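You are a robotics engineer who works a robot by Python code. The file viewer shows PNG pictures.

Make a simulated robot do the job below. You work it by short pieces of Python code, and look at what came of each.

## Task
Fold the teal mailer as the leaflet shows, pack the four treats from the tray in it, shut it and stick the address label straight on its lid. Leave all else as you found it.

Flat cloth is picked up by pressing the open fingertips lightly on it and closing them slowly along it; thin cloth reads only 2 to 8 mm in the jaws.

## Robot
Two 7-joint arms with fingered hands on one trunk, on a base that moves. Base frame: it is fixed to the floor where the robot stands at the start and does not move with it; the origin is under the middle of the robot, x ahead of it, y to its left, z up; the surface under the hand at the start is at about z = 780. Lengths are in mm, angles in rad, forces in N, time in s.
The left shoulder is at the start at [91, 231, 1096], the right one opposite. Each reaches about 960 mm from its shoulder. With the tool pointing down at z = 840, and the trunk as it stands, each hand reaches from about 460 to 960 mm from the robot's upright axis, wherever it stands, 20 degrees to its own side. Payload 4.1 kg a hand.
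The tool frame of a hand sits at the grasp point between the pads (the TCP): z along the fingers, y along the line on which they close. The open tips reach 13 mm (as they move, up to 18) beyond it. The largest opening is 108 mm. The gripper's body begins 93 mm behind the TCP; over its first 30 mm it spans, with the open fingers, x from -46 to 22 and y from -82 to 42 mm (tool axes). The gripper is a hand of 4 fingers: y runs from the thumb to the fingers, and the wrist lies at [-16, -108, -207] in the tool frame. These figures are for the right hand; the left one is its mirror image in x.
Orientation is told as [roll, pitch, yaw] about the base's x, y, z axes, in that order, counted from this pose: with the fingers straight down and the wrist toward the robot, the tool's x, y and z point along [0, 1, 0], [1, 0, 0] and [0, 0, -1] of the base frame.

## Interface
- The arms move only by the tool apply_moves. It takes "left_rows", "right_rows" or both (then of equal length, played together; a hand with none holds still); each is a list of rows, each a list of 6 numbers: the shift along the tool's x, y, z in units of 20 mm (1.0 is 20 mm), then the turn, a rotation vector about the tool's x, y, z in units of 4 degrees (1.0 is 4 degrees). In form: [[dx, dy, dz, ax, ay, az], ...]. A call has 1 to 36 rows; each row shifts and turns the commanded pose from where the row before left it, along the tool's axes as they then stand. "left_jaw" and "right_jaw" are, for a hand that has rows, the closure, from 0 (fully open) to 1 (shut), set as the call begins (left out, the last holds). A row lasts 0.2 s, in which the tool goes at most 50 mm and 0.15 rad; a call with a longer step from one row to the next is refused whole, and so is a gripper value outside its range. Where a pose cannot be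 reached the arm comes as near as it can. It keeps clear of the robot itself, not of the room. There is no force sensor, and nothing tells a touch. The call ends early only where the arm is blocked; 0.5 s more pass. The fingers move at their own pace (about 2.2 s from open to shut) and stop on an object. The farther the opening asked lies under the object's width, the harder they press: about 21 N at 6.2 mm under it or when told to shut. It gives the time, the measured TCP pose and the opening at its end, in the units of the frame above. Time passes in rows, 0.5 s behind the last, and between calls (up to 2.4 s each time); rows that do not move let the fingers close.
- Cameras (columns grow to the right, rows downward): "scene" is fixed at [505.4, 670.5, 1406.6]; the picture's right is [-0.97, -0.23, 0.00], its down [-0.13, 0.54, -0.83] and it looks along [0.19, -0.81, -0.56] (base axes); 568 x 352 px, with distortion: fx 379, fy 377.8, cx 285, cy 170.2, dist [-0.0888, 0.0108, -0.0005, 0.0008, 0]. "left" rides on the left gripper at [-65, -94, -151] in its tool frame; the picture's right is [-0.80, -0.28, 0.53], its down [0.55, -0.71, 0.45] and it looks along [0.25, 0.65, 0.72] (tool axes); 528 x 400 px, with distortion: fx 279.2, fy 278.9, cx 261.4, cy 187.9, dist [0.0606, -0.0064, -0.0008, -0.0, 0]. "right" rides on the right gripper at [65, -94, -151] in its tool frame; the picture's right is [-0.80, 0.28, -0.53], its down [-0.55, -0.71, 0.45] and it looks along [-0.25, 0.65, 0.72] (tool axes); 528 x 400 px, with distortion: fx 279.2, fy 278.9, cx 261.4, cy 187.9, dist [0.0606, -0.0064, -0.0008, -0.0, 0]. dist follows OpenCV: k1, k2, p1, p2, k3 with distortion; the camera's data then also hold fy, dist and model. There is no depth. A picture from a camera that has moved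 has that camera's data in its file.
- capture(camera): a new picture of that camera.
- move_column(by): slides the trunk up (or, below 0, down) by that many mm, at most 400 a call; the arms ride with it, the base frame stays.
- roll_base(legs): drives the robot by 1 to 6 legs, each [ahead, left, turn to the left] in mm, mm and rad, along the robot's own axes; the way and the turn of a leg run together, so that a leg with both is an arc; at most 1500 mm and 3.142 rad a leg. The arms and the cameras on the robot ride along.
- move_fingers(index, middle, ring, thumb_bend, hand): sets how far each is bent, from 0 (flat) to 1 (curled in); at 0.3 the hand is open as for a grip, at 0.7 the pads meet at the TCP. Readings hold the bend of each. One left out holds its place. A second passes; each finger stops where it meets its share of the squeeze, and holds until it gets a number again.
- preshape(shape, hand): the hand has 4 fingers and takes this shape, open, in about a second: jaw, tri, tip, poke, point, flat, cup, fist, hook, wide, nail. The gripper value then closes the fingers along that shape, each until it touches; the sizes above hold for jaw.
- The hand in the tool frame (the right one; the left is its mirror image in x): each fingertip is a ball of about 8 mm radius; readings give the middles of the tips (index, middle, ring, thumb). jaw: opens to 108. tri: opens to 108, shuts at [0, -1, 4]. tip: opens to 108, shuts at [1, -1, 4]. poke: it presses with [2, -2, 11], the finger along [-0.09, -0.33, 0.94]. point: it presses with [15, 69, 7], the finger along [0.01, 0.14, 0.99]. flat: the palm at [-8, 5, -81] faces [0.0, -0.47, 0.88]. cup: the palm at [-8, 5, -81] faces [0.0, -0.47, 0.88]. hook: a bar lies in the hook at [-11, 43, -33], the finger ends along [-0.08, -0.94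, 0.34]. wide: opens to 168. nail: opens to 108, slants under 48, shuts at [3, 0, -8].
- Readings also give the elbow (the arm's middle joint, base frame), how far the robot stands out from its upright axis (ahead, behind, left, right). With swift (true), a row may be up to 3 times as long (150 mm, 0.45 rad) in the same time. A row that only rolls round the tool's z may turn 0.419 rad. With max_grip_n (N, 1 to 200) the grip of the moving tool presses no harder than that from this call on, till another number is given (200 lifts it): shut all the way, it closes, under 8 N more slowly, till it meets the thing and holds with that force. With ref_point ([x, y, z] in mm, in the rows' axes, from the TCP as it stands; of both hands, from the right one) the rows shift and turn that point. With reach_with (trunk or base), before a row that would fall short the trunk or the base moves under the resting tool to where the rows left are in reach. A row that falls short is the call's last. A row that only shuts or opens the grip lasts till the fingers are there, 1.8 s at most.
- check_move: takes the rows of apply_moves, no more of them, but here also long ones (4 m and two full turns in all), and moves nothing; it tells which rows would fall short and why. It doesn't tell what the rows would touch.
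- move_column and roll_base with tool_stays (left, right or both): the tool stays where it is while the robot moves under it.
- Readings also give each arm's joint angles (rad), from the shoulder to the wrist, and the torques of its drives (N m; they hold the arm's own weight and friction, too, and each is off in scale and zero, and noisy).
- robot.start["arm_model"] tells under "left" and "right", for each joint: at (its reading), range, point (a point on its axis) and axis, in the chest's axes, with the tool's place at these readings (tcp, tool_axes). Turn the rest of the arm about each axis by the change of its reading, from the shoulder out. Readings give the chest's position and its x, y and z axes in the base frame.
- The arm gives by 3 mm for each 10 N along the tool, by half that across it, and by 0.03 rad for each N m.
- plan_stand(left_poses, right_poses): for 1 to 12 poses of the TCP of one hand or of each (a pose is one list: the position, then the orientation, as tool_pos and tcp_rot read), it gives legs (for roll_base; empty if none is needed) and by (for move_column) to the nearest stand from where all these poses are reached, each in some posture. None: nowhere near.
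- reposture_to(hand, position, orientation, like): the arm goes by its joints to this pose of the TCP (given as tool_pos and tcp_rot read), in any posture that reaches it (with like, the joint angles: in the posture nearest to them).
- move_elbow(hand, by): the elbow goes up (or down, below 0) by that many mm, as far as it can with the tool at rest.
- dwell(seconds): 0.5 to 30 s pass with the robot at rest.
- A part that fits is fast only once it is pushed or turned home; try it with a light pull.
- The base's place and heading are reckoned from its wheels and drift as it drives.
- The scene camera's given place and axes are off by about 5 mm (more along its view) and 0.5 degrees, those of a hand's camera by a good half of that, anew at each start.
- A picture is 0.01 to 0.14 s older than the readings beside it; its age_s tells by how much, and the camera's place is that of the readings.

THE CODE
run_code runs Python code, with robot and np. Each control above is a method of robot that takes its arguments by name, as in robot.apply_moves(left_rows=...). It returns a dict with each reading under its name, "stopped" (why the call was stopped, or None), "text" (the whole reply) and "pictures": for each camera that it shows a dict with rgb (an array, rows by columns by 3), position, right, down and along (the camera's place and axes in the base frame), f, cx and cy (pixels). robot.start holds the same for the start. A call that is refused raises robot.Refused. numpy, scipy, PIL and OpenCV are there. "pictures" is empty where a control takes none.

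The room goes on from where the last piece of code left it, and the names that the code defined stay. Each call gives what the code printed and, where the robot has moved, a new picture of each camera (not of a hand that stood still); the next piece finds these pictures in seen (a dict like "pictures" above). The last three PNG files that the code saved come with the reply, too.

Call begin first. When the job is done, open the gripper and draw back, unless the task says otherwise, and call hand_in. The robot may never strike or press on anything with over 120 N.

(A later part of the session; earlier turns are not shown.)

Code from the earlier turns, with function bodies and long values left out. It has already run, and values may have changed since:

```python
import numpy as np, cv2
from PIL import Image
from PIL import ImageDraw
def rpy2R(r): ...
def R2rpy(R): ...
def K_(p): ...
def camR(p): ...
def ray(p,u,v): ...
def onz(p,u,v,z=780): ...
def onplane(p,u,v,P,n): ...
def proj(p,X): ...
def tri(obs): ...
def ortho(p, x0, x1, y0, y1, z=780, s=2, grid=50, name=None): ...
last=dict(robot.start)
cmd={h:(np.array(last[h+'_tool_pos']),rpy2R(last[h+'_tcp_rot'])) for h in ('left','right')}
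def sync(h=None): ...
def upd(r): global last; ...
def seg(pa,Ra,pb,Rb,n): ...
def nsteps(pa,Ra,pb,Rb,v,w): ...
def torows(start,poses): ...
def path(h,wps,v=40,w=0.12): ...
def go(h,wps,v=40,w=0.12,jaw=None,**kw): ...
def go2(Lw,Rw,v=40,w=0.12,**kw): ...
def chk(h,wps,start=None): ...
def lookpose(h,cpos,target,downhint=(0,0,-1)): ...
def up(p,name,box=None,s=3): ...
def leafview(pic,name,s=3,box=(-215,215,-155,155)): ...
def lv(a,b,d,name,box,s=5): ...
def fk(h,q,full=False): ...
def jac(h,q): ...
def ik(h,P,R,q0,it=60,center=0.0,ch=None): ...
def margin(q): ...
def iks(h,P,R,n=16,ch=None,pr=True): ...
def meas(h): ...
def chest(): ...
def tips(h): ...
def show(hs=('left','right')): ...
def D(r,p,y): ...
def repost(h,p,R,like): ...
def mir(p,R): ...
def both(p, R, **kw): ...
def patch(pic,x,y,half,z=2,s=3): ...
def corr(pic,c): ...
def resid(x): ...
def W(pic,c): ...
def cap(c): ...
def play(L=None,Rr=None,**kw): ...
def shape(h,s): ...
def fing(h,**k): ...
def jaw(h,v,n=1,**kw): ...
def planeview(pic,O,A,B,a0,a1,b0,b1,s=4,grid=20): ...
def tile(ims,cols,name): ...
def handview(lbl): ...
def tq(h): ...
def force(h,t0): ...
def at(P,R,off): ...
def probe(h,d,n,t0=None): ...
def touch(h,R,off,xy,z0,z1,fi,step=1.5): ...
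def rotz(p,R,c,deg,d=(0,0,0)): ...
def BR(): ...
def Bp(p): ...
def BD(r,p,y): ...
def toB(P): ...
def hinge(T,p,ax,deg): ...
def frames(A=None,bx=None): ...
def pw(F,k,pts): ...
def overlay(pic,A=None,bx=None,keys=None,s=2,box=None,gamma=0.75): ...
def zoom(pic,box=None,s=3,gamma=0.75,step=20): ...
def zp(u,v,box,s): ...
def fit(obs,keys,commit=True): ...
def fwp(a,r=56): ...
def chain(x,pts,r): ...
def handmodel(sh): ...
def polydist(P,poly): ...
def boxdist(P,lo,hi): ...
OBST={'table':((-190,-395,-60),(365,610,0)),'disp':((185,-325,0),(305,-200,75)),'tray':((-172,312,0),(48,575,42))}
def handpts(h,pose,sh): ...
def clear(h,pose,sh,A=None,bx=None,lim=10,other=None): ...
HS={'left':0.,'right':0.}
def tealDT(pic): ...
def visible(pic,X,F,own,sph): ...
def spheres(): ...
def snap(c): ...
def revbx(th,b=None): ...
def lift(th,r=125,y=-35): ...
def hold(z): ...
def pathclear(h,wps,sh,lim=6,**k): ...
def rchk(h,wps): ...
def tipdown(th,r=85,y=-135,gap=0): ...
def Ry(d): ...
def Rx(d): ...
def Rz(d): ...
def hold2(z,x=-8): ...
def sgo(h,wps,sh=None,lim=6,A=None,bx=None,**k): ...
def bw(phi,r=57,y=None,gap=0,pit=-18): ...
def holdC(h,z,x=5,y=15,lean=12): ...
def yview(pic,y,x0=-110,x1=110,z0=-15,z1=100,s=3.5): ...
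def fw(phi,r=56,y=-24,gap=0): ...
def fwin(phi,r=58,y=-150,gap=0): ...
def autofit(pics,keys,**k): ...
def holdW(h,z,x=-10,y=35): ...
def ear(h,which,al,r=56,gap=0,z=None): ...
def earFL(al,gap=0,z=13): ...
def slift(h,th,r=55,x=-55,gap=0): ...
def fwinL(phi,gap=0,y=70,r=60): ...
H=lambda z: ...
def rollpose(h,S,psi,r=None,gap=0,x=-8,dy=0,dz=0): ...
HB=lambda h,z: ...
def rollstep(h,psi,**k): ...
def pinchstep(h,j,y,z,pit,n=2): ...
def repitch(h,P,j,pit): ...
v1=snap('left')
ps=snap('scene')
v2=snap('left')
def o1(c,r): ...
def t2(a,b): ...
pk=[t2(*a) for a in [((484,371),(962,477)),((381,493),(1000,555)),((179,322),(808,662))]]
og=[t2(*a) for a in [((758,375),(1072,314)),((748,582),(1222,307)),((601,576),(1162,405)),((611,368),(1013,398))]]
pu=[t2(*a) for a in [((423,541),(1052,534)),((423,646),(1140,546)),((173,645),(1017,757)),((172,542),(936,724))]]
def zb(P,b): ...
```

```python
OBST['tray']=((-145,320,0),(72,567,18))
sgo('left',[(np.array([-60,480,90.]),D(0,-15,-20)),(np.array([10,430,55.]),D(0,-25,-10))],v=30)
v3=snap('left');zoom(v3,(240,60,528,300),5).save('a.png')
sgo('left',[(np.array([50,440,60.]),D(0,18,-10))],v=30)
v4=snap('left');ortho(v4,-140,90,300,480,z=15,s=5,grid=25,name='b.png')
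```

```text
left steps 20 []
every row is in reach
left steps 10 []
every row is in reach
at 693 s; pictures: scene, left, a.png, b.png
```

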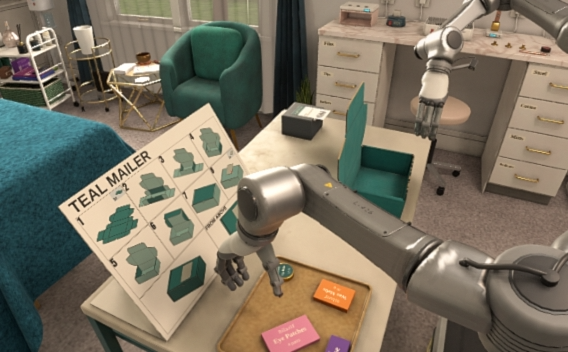

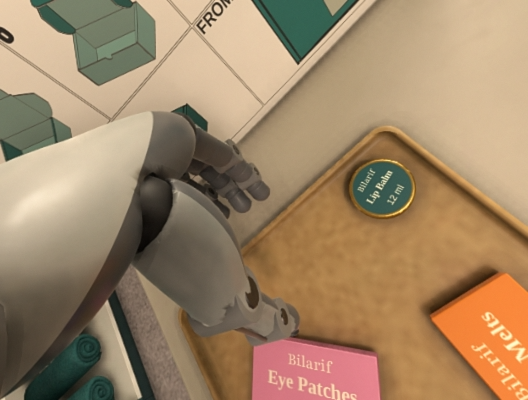

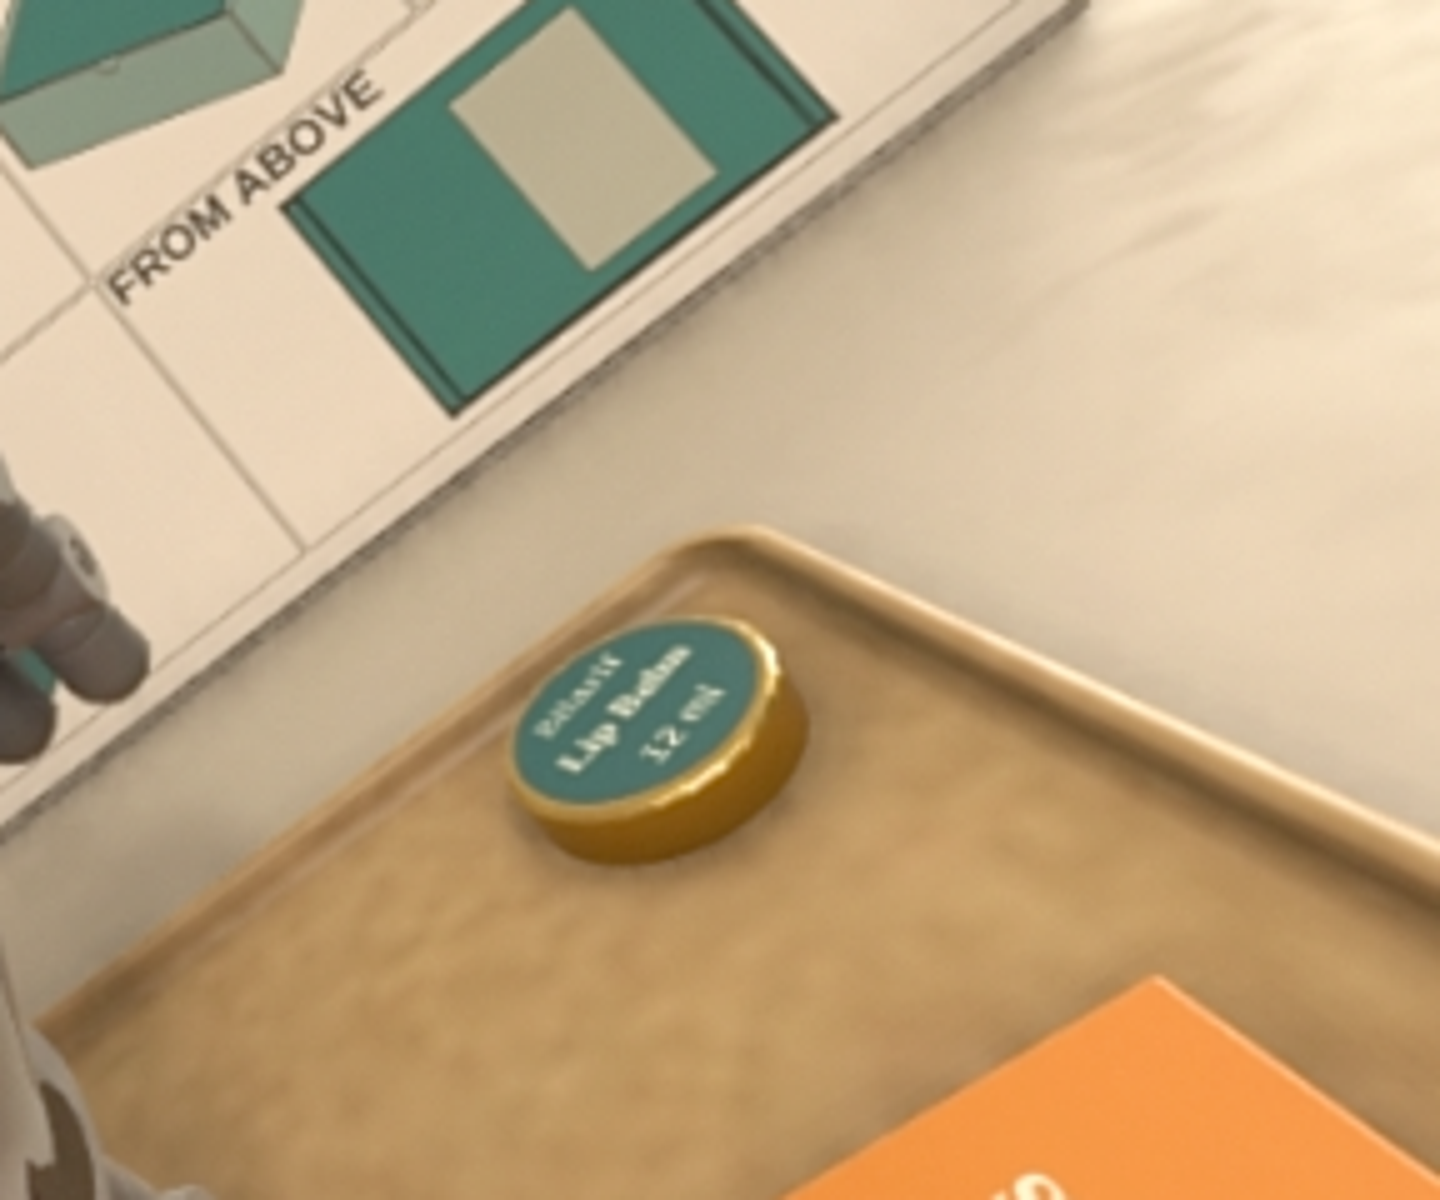

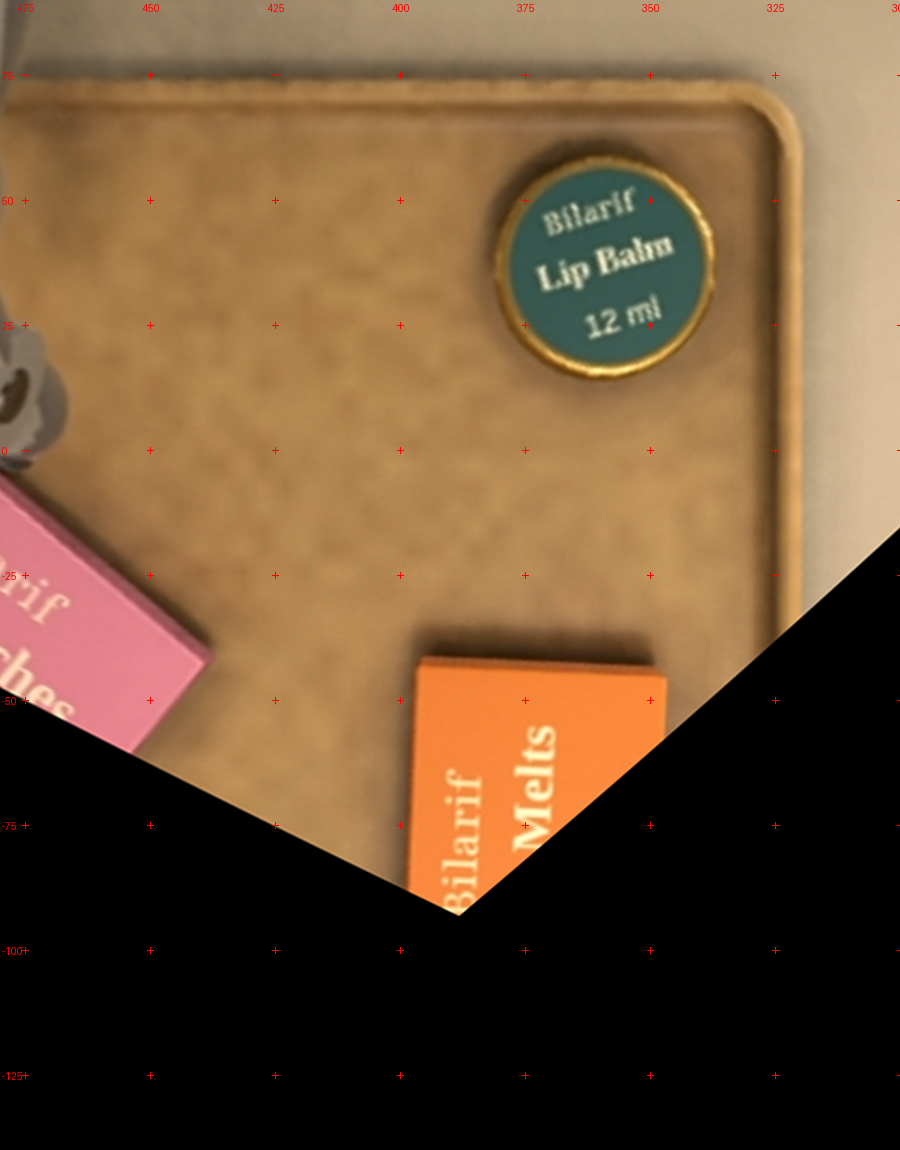

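```python
def gpose(c,yaw,z,xo=4):
    R=D(0,0,yaw);return (np.array([c[0],c[1],z],float)-R@[xo,0,0],R)
def rectov(pic,c,yaw,L,Wd,z,s=3,box=None,name='a.png'):
    im=zoom(pic,None,s,gamma=0.8);d=ImageDraw.Draw(im);R=Rz(yaw)
    P=np.array([c[0],c[1],z])+np.array([[Wd/2,L/2,0],[Wd/2,-L/2,0],[-Wd/2,-L/2,0],[-Wd/2,L/2,0],[Wd/2,L/2,0]])@R.T
    d.line([tuple(a) for a in (proj(pic,P)+.5)*s],fill=(255,255,255))
    (im.crop([a*s for a in box]) if box else im).save(name)
PINK=dict(c=(-34.5,489.5),yaw=-40.2,L=88,W=54,z=14)
HS['left']=0.36
sgo('left',[gpose(PINK['c'],PINK['yaw'],70),gpose(PINK['c'],PINK['yaw'],40)],v=25,jaw=0.36)
upd(robot.dwell(seconds=0.5))
pl=snap('left');rectov(pl,PINK['c'],PINK['yaw'],88,54,14,s=4,box=(160,120,460,400));print(tips('left').round(1),last['left_grip_width'])
```

```text
left steps 12 []
every row is in reach
[[-10.  454.8  36.5]
 [  1.  468.2  36.1]
 [ 14.  481.8  40.7]
 [-65.3 519.7  37.7]] 71.8
at 696 s; pictures: scene, left, a.png
```

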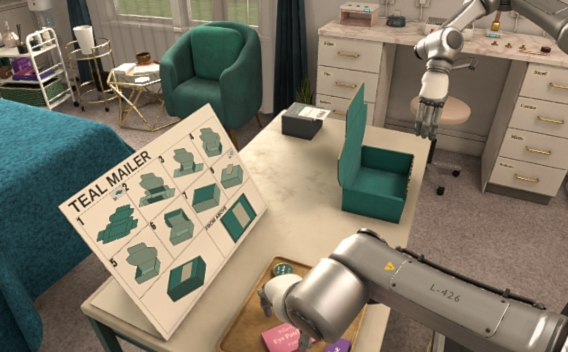

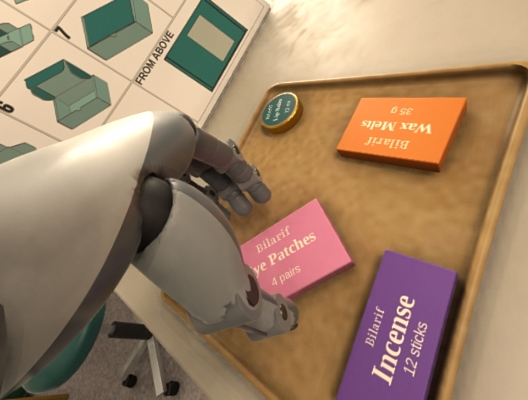

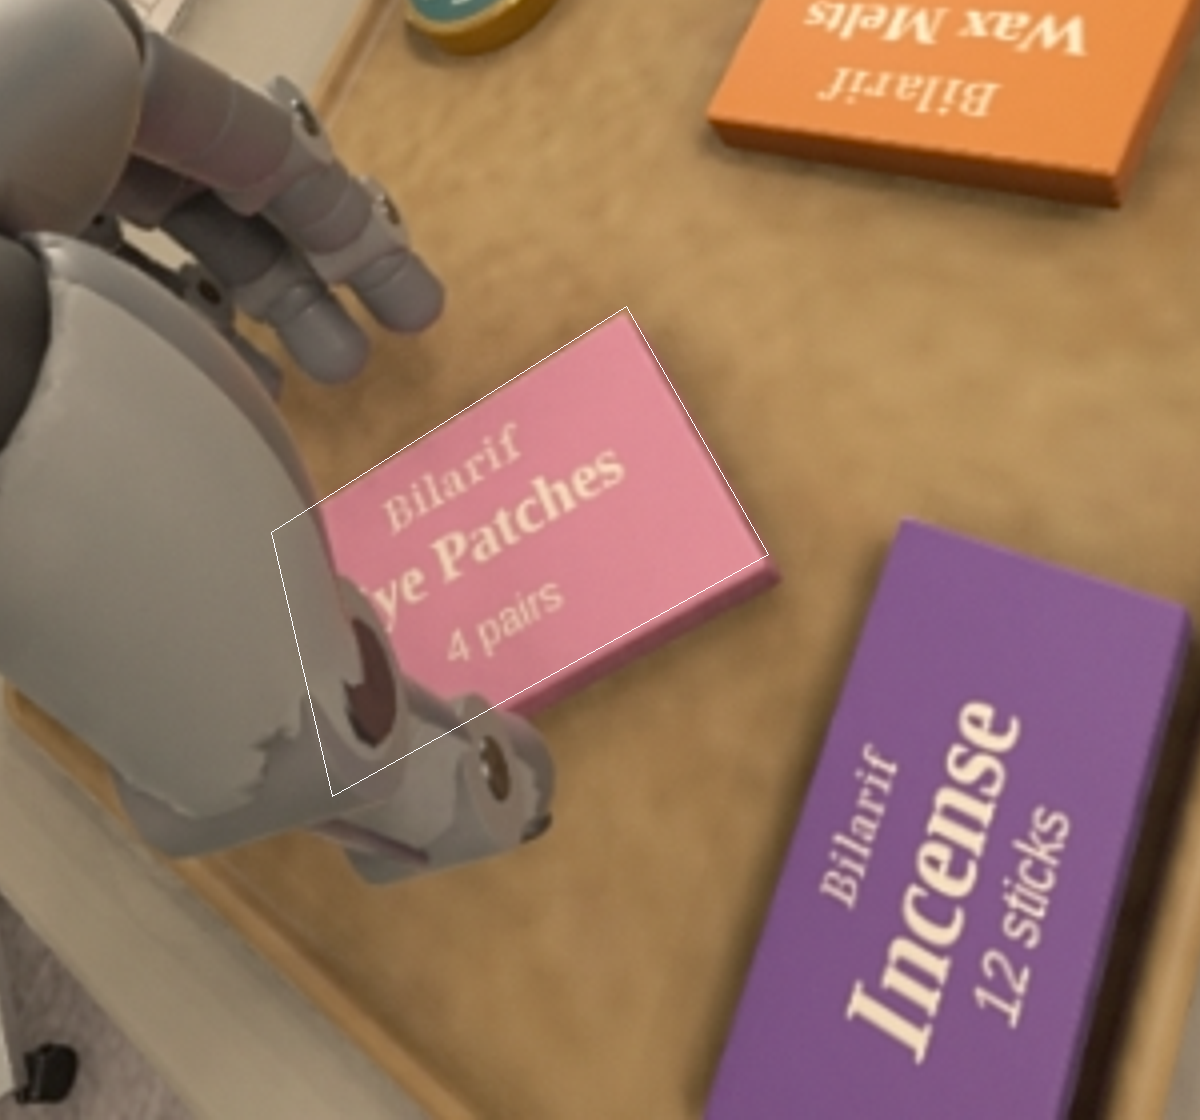

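```python
go('left',[gpose(PINK['c'],PINK['yaw'],20)],v=10)
probe('left',(0,0,-1.5),4)
```

```text
[-37.1 486.4  18.5] err [-0.5  0.   0.8] idx [-11.1 452.7  15.3] th [-66.3 517.7  16.7] F [-0. -0. -0.]
[-37.1 486.4  17. ] err [-0.1  1.3  0.9] idx [-10.8 454.   13.9] th [-65.9 519.   15.3] F [ 2.1 -0.5 -1.6]
[-37.1 486.4  15.5] err [0.8 0.5 0.7] idx [ -9.8 453.2  12.2] th [-65.  518.2  13.6] F [ 1.7 -0.8 -0.1]
[-37.1 486.4  14. ] err [1.1 0.4 2. ] idx [ -9.8 453.2  11.4] th [-65.5 517.2  12.9] F [0.5 0.6 3.4]
at 699 s; pictures: scene, left
```

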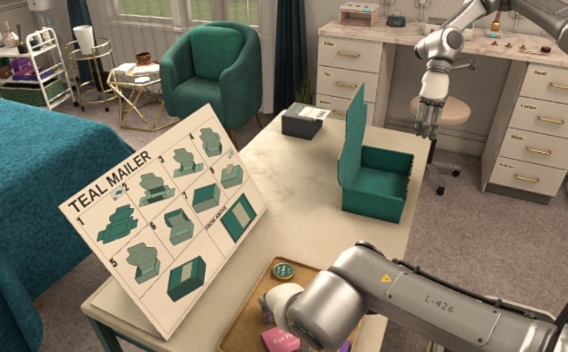

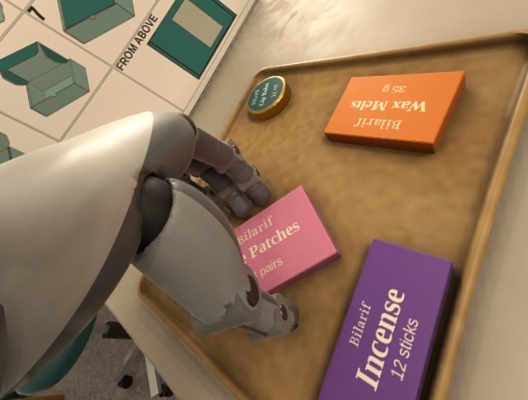

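```python
def hold(h,n,**kw):
    return play([cmd[h]]*n,None,**kw) if h=='left' else play(None,[cmd[h]]*n,**kw)
p,R=gpose(PINK['c'],PINK['yaw'],15.3);go('left',[(p,D(0,-0.8,PINK['yaw']))])
hold('left',4,left_jaw=0.75,max_grip_n=8);upd(robot.dwell(seconds=0.8));print(last['left_grip_width'],tips('left').round(1))
p,R=cmd['left'];go('left',[(p+[0,0,25],R)],v=6);print(last['left_grip_width'],tips('left').round(1))
pl=snap('left');rectov(pl,PINK['c'],PINK['yaw'],88,54,14+25,s=4,box=(160,120,460,400))
```

```text
49.9 [[-18.5 461.7  13.5]
 [ -6.7 474.5  13.9]
 [  5.6 487.9  18.2]
 [-61.7 512.   14. ]]
49.5 [[-19.4 461.4  37.9]
 [ -6.2 475.1  37.2]
 [  4.7 490.3  41.5]
 [-61.7 513.1  37.8]]
at 704 s; pictures: scene, left, a.png
```

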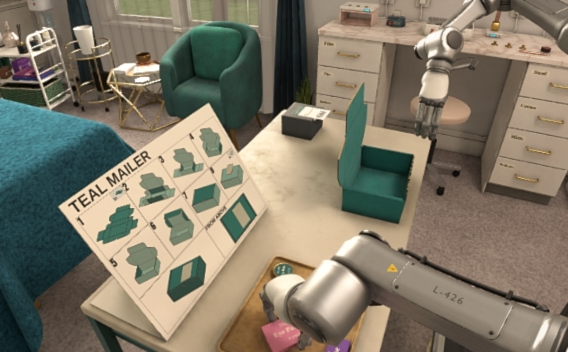

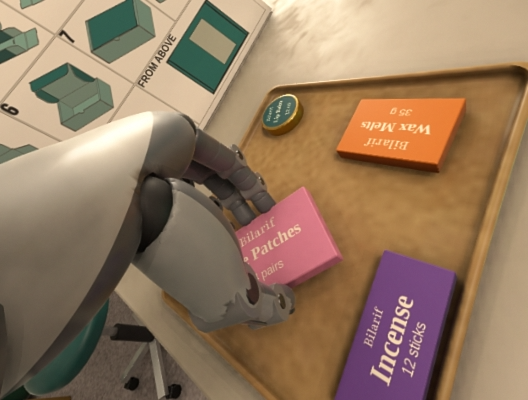

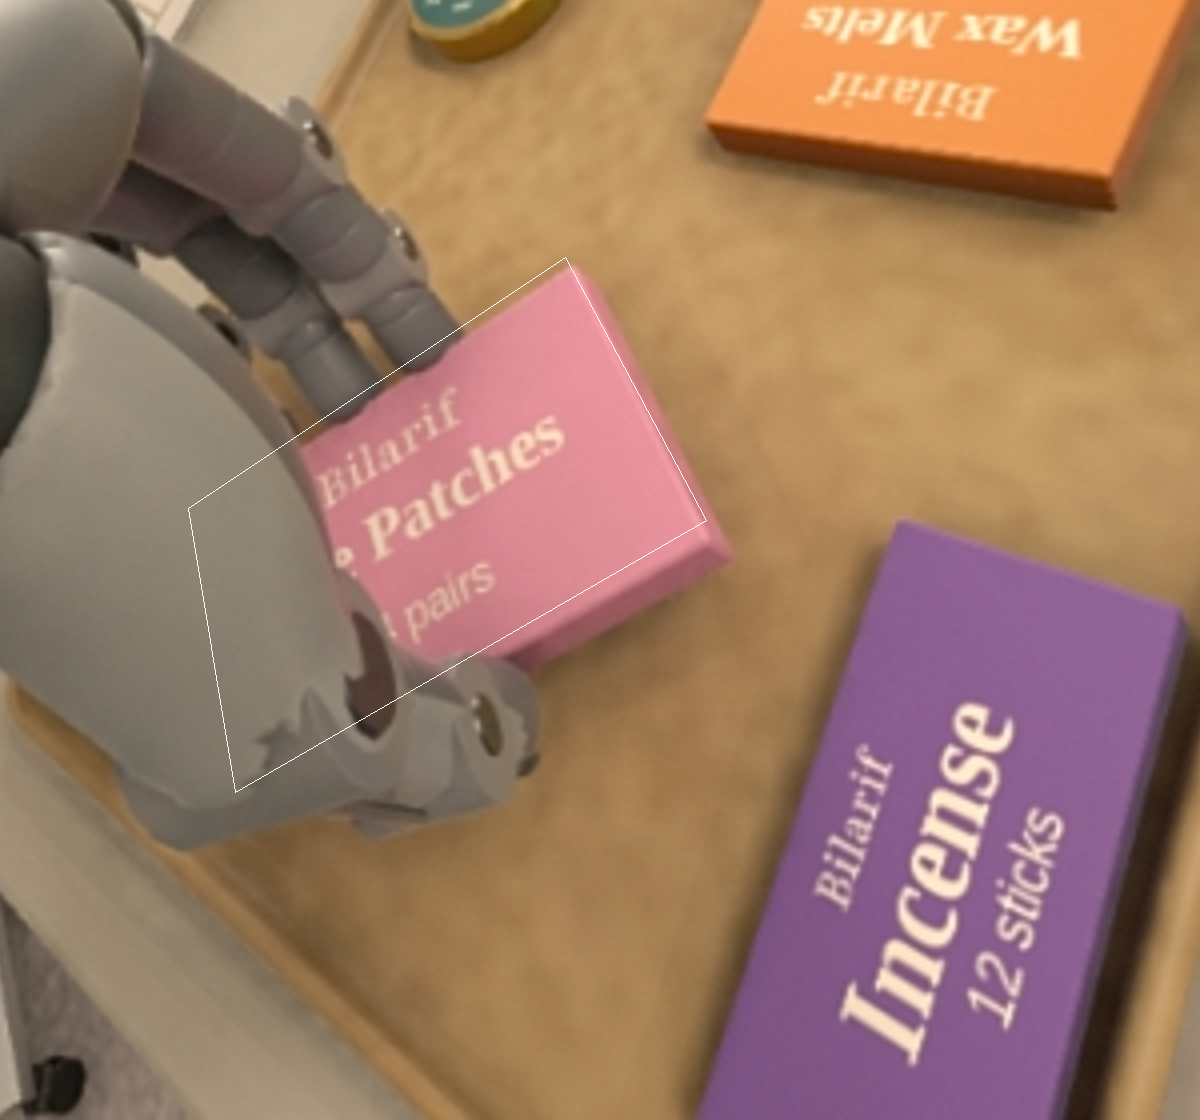

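```python
sgo('right',[(np.array([-165,-225,150.]),D(0,5,80))],v=30)
print(last['left_grip_width'])
def ppose(x,y,z,roll=0,pit=-0.8,xo=4):
    R=BD(roll,pit,-90);return (Bp((x,y,z))-R@[xo,0,0],R)
for z in (105,60,15):
    for x in (0,6): print(z,x,clear('left',ppose(x,-36,z),0.45,lim=15))
wps=[(np.array([-70,400,60.]),D(0,-1,-60)),(np.array([-105,230,70.]),D(0,-1,-87)),(np.array([-105,170,108.]),D(0,-1,-87)),ppose(-15,-36,108)]
pathclear('left',wps,0.45,lim=12);print(rchk('left',wps+[ppose(4,-36,70),ppose(4,-36,15)]))
```

```text
right steps 7 []
every row is in reach
49.5
105 0 wrist/T:15
105 6 wrist/T:9
60 0 wrist/T:6 middle/IR:11 middle/RR:11 ring/IR:12 ring/RR:12
60 6 wrist/T:0 middle/IR:11 middle/RR:11 ring/IR:12 ring/RR:12
15 0 index/base:0 middle/base:0 thumb/base:0 middle/IR:3 ring/IR:3 index/table:4 middle/table:4 ring/base:4 thumb/table:4 wrist/Lid:4 wrist/T:4 middle/BR:6 ring/BR:6 ring/RR:8 ring/table:8 middle/FR:9 middle/SR:9 ring/SR:9 middle/RR:10 wrist/DL:10
15 6 wrist/T:-2 wrist/Lid:-1 index/base:0 middle/base:0 thumb/base:0 middle/IR:3 ring/IR:3 index/table:4 middle/table:4 ring/base:4 thumb/table:4 wrist/DL:5 middle/BR:6 ring/BR:6 ring/RR:8 ring/table:8 middle/SR:9 ring/SR:9 middle/RR:10 middle/FR:13
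left steps 48 []
every row is in reach
True
at 705 s; pictures: scene, right
```

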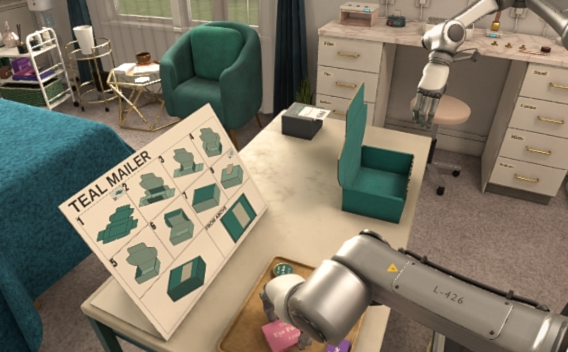

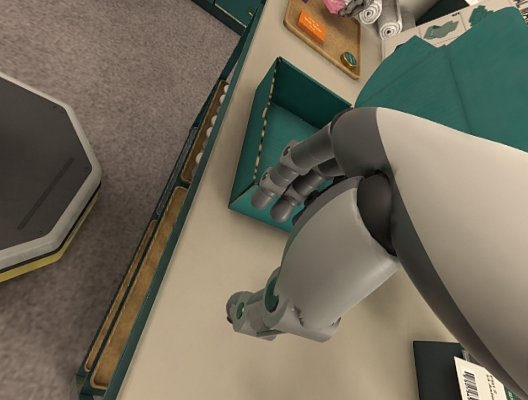

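```python
HS['left']=0.5
wps=[(np.array([-70,400,60.]),D(0,-1,-60)),(np.array([-105,230,70.]),D(0,-1,-87)),(np.array([-105,170,108.]),D(2,-1,-87)),ppose(-12,-30,108,4)]
sgo('left',wps,v=22,w=0.08);print(last['left_grip_width'])
sgo('left',[ppose(2,-30,70,4),ppose(2,-30,26,4)],v=10);print(last['left_grip_width'])
pl=snap('left');overlay(pl,gamma=0.6,keys=['base','IR','F']).save('a.png')
```

```text
left steps 47 []
every row is in reach
50.2
left steps 8 []
every row is in reach
50.2
at 714 s; pictures: scene, left, a.png
```

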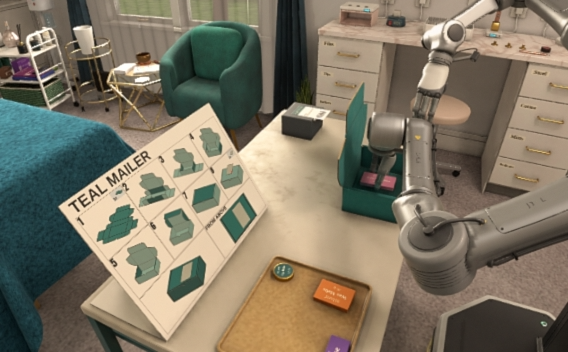

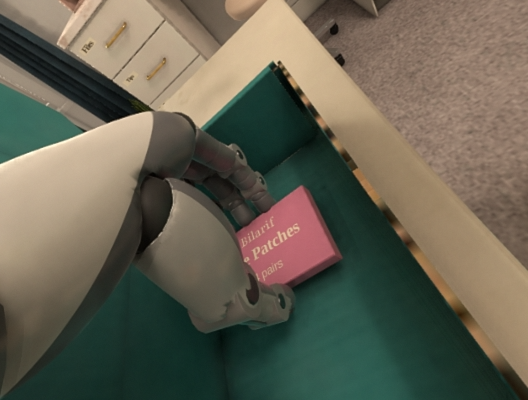

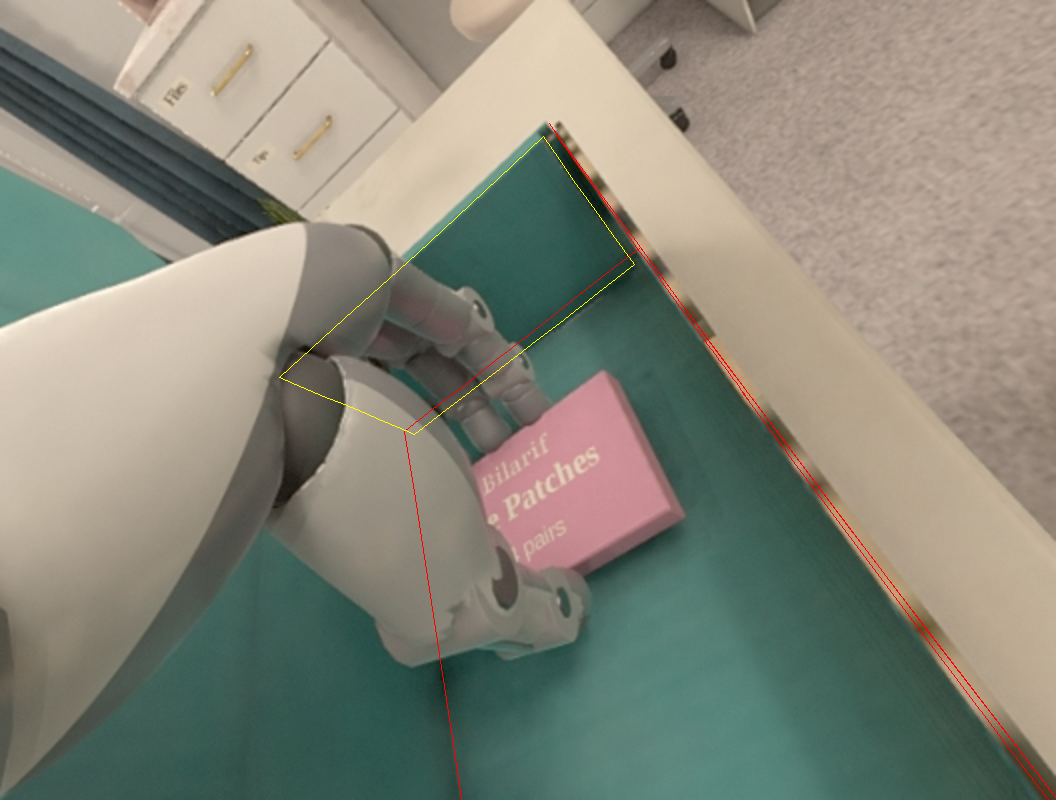

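```python
go('left',[ppose(2,-34,15.8,3)],v=4)
hold('left',3,left_jaw=0.42);upd(robot.dwell(seconds=0.7));HS['left']=0.42;print(last['left_grip_width'])
sgo('left',[ppose(0,-32,40,4),ppose(-10,-25,108,4)],v=12)
pl=snap('left');overlay(pl,gamma=0.6,keys=['base','IR','F']).save('a.png')
for y in (30,36,42,48): print(y,[clear('left',ppose(2,y,z,4),0.46,lim=12) for z in (60,24)])
ORG=dict(c=(-78.0,373.5),yaw=-93,L=70,W=50,z=16)
sgo('left',[(np.array([-105,170,112.]),D(2,-1,-87)),(np.array([-100,260,90.]),D(0,-1,-90)),gpose(ORG['c'],ORG['yaw'],45)],v=35,jaw=0.45);HS['left']=0.45
pl=snap('left');rectov(pl,ORG['c'],ORG['yaw'],70,50,16,s=4,box=(160,120,460,400),name='b.png');print(tips('left').round(1),last['left_grip_width'])
```

```text
62.9
left steps 9 [(0, 'middle/IR:5 ring/IR:6')]
every row is in reach
30 ['', 'index/base:8 middle/base:9 thumb/base:9 index/table:12']
36 ['', 'index/base:8 middle/base:9 thumb/base:9 index/table:12']
42 ['', 'thumb/IL:7 thumb/RL:7 index/base:8 middle/base:9 thumb/base:9 index/table:12']
48 ['thumb/IL:9 thumb/RL:9', 'thumb/IL:1 thumb/RL:1 thumb/SL:7 index/base:8 thumb/FL:8 middle/base:9 thumb/BL:9 thumb/base:9 index/table:12']
left steps 37 []
every row is in reach
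[[-93.1 336.6  41. ]
 [-74.  336.3  39.8]
 [-56.2 335.5  44.5]
 [-75.9 410.2  40.6]] 59.6
at 723 s; pictures: scene, left, a.png, b.png
```

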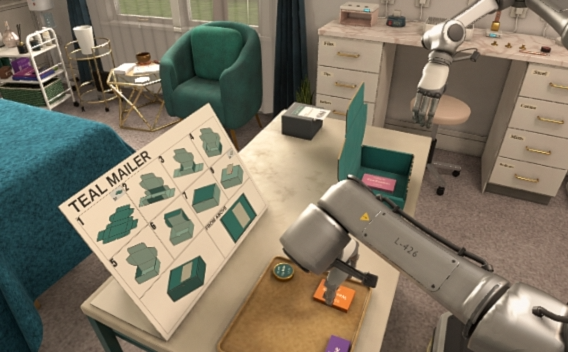

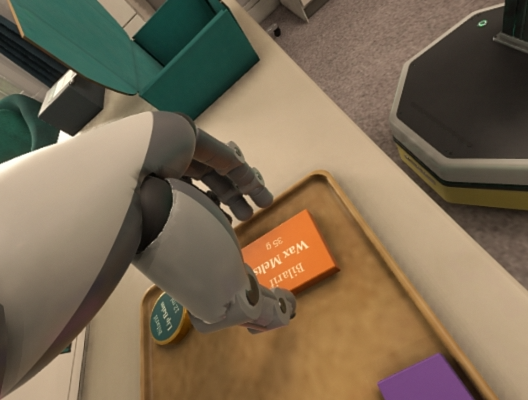

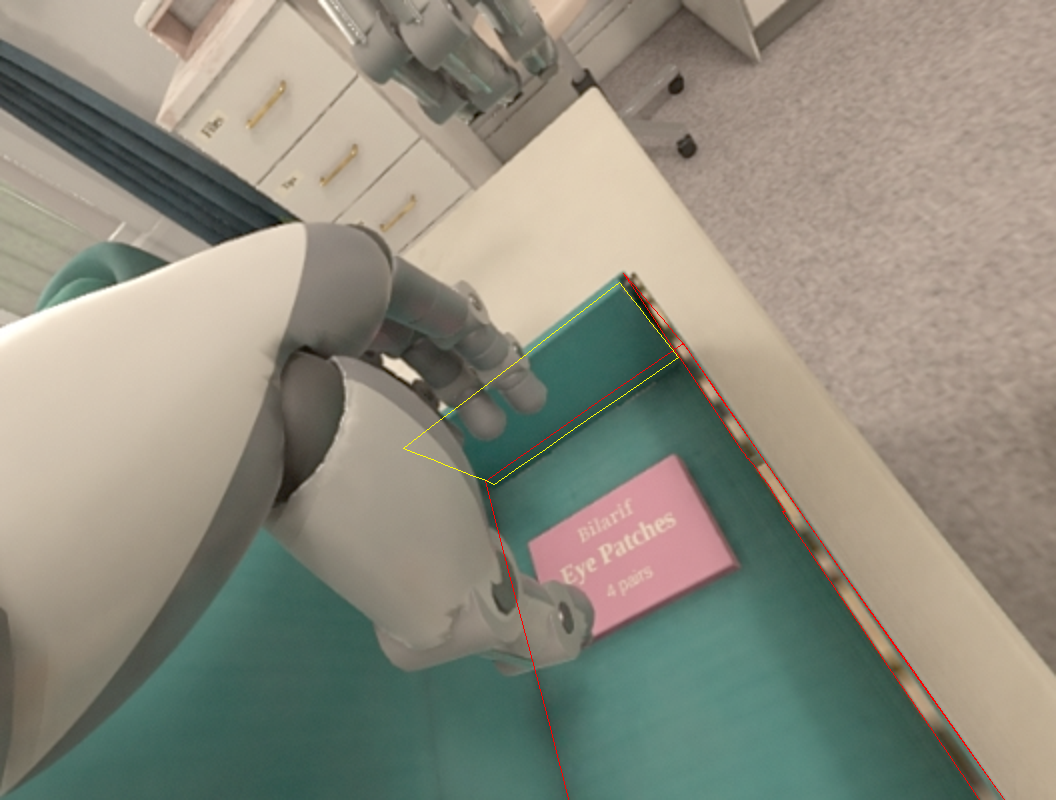

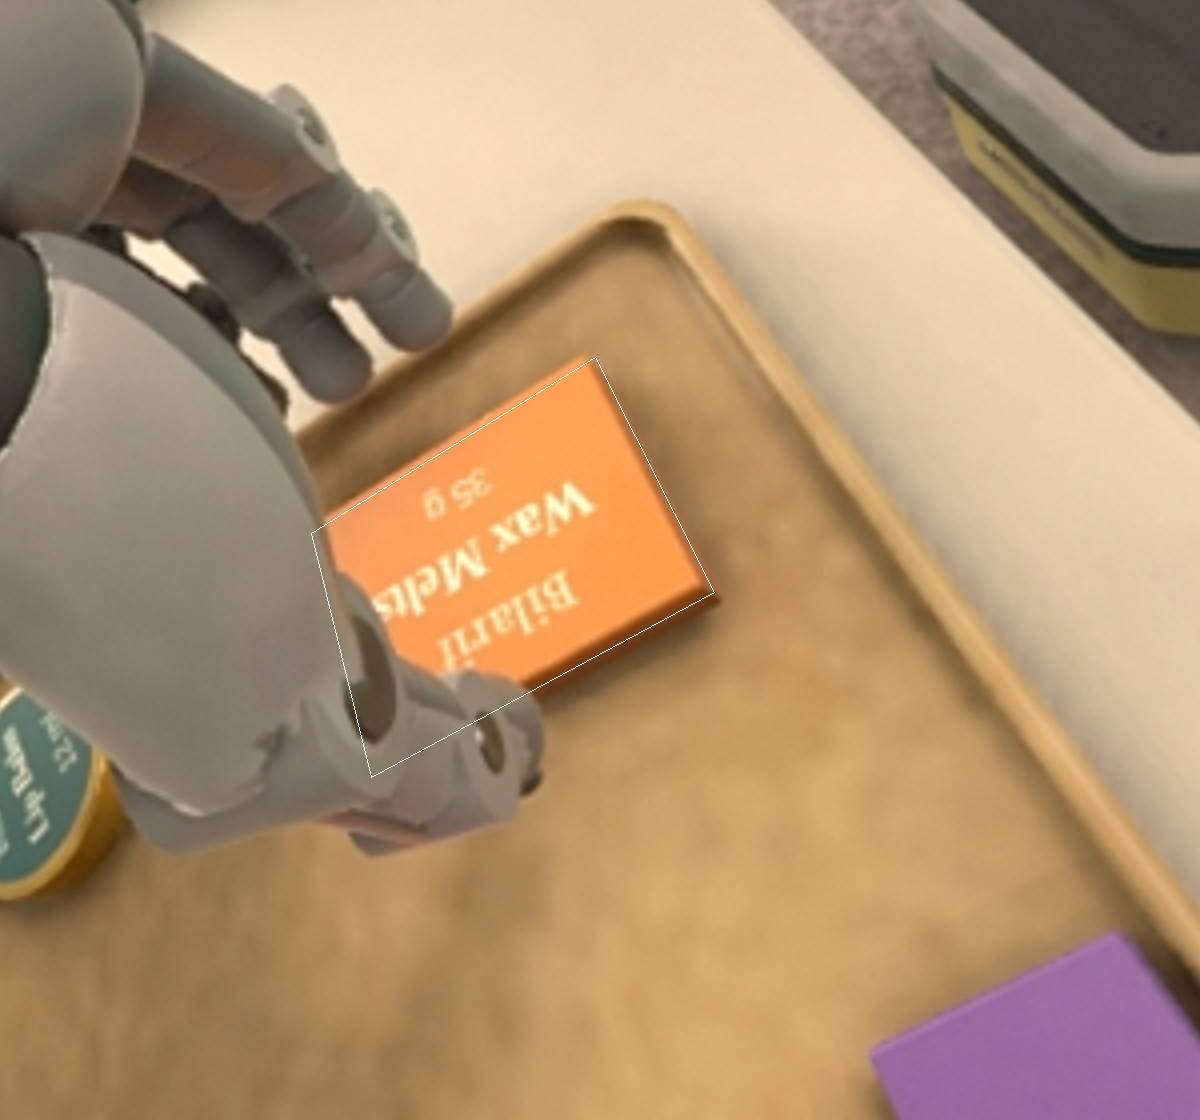

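```python
ORG['c']=(-77.5,373.0)
p,R=gpose(ORG['c'],ORG['yaw'],24);R=D(0,-0.8,ORG['yaw']);go('left',[(p,R)],v=8)
probe('left',(0,0,-2.8),3)
pl=snap('left');zoom(pl,(160,120,460,400),4).save('a.png')
```

```text
[-81.5 373.2  21.2] err [0.4 1.8 1.4] idx [-92.  337.4  19.1] th [-74.8 411.   18.3] F [-0. -0. -0.]
[-81.5 373.2  18.4] err [ 0.1 -0.5 -0.8] idx [-92.3 335.1  14.1] th [-75.1 408.7  13.3] F [ 0.3  0.3 -0.3]
[-81.5 373.2  15.6] err [ 2.1 -0.1  2. ] idx [-90.3 335.5  14.1] th [-73.4 411.7  14.4] F [-0.6  0.2  2.3]
at 726 s; pictures: scene, left, a.png
```

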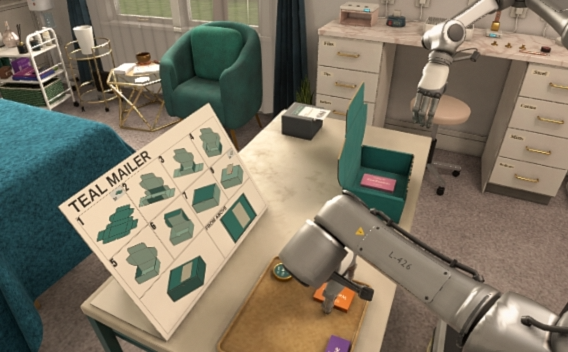

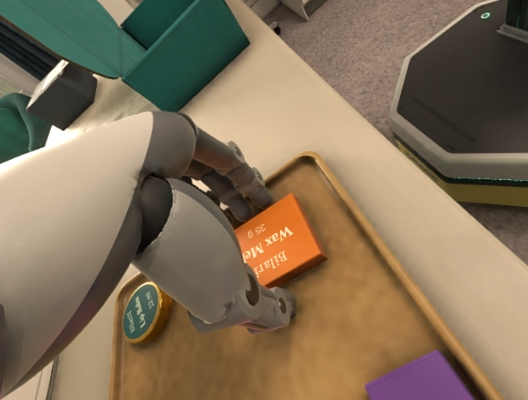

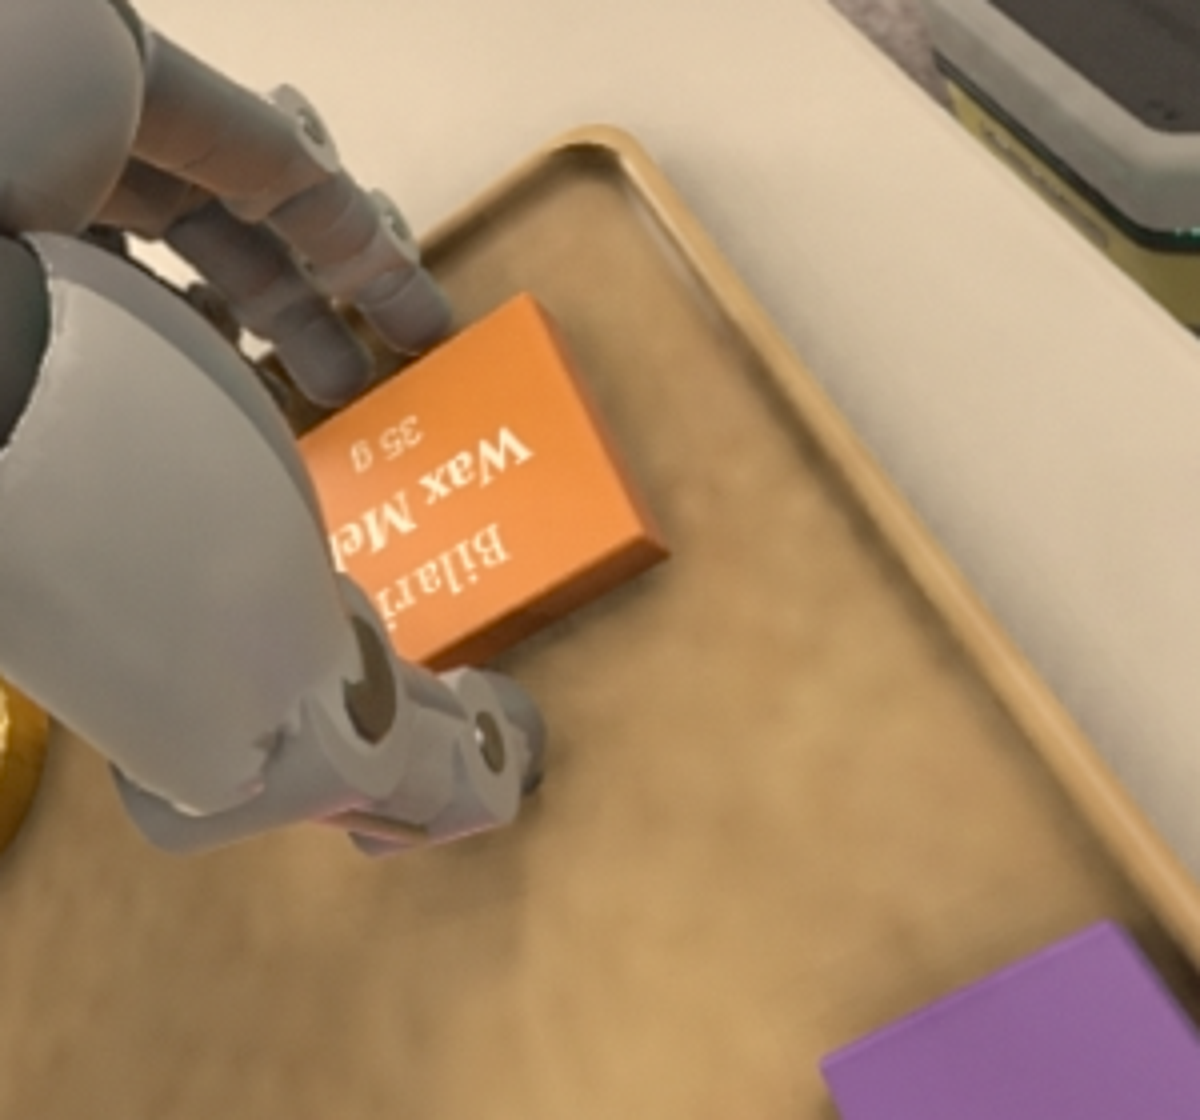

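```python
hold('left',4,left_jaw=0.8,max_grip_n=8);upd(robot.dwell(seconds=0.8));print(last['left_grip_width'],tips('left').round(1))
p,R=cmd['left'];go('left',[(p+[0,0,25],R)],v=6);w=last['left_grip_width'];print(w,tips('left').round(1))
assert 42<w<54
HS['left']=0.54
sgo('left',[(np.array([-100,260,70.]),D(0,-1,-89)),(np.array([-105,175,108.]),D(2,-1,-87)),ppose(-10,41,108,4)],v=22);print(last['left_grip_width'])
sgo('left',[ppose(6,41,70,4.5),ppose(6,41,30,4.5)],v=10);print(last['left_grip_width'])
pl=snap('left');overlay(pl,gamma=0.6,keys=['base','IR','F']).save('a.png')
```

```text
43.9 [[-89.6 347.3  11.4]
 [-71.1 344.7  13.2]
 [-53.1 345.9  17.1]
 [-75.  408.7  13.1]]
44.5 [[-90.4 345.9  36.1]
 [-71.9 343.4  37.8]
 [-53.8 344.5  41.7]
 [-75.8 407.3  37.6]]
left steps 31 []
every row is in reach
44.5
left steps 8 []
every row is in reach
44.4
at 737 s; pictures: scene, left, a.png
```

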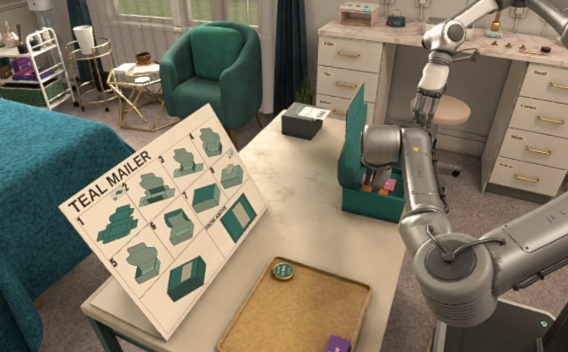

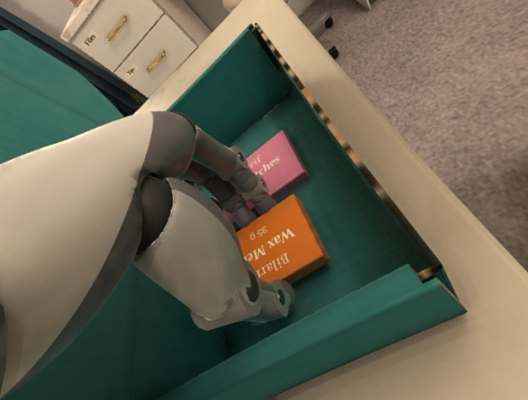

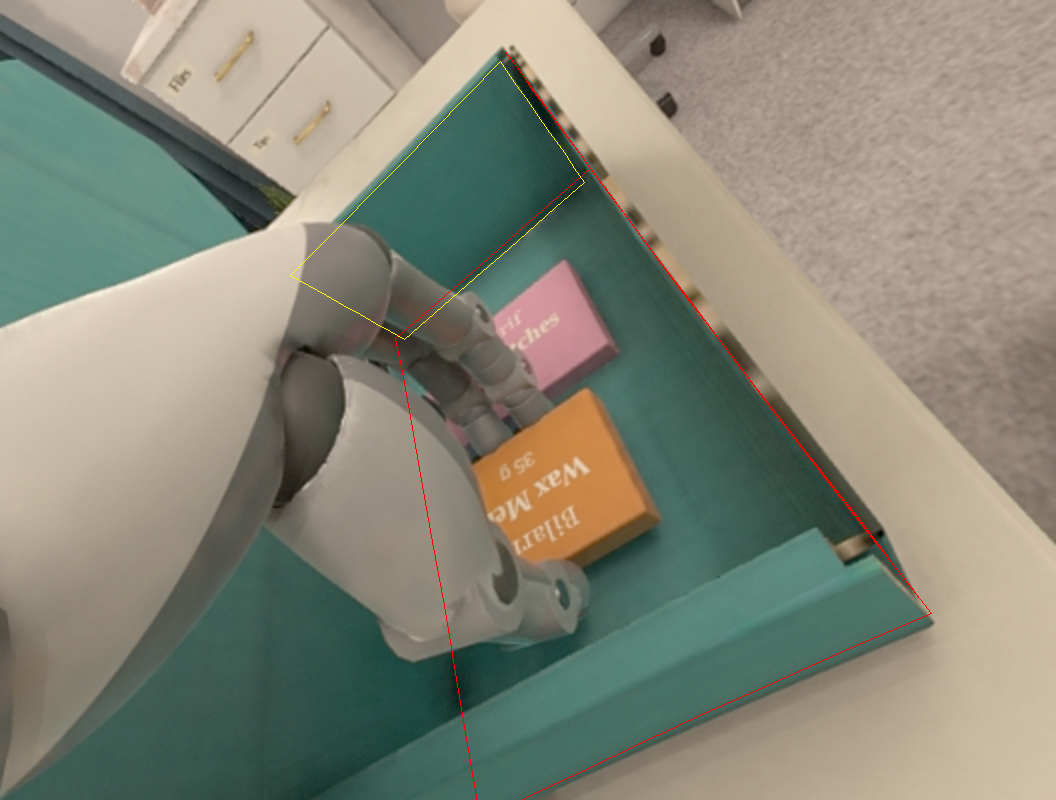

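```python
go('left',[ppose(6,41,16.0,4)],v=4)
hold('left',3,left_jaw=0.48);upd(robot.dwell(seconds=0.7));HS['left']=0.48;print(last['left_grip_width'])
sgo('left',[ppose(4,40,40,4),ppose(-10,38,108,4)],v=12)
pl=snap('left');overlay(pl,gamma=0.6,keys=['base','IR','F']).save('a.png')
PUR=dict(c=(-117.5,501.5),yaw=0,L=84,W=35,z=16)
sgo('left',[(np.array([-105,170,112.]),D(2,-1,-87)),(np.array([-100,380,90.]),D(0,-1,-45)),gpose(PUR['c'],0,50)],v=35,jaw=0.45);HS['left']=0.45
v5=snap('left');rectov(v5,PUR['c'],0,84,35,16,s=4,box=(160,120,460,400),name='b.png');print(tips('left').round(1),last['left_grip_width']);show(['left'])
```

```text
56.5
left steps 9 []
every row is in reach
left steps 42 []
every row is in reach
[[ -81.2  488.6   45.9]
 [ -80.8  507.6   47.6]
 [ -80.9  526.1   52. ]
 [-155.7  501.3   48.6]] 59.1
left pos [-118.3  497.3   51.2] rpy [-0.1 -0.2  0.1] err [-0.8 -0.2  1.2] [-0.1 -0.2  0.1] w 59.1 elb [-534.  618.  377.] q [-0.04  1.63 -0.46  2.14  0.74 -0.65  1.  ]
t 747.8 stopped None
at 748 s; pictures: scene, left, a.png, b.png
```

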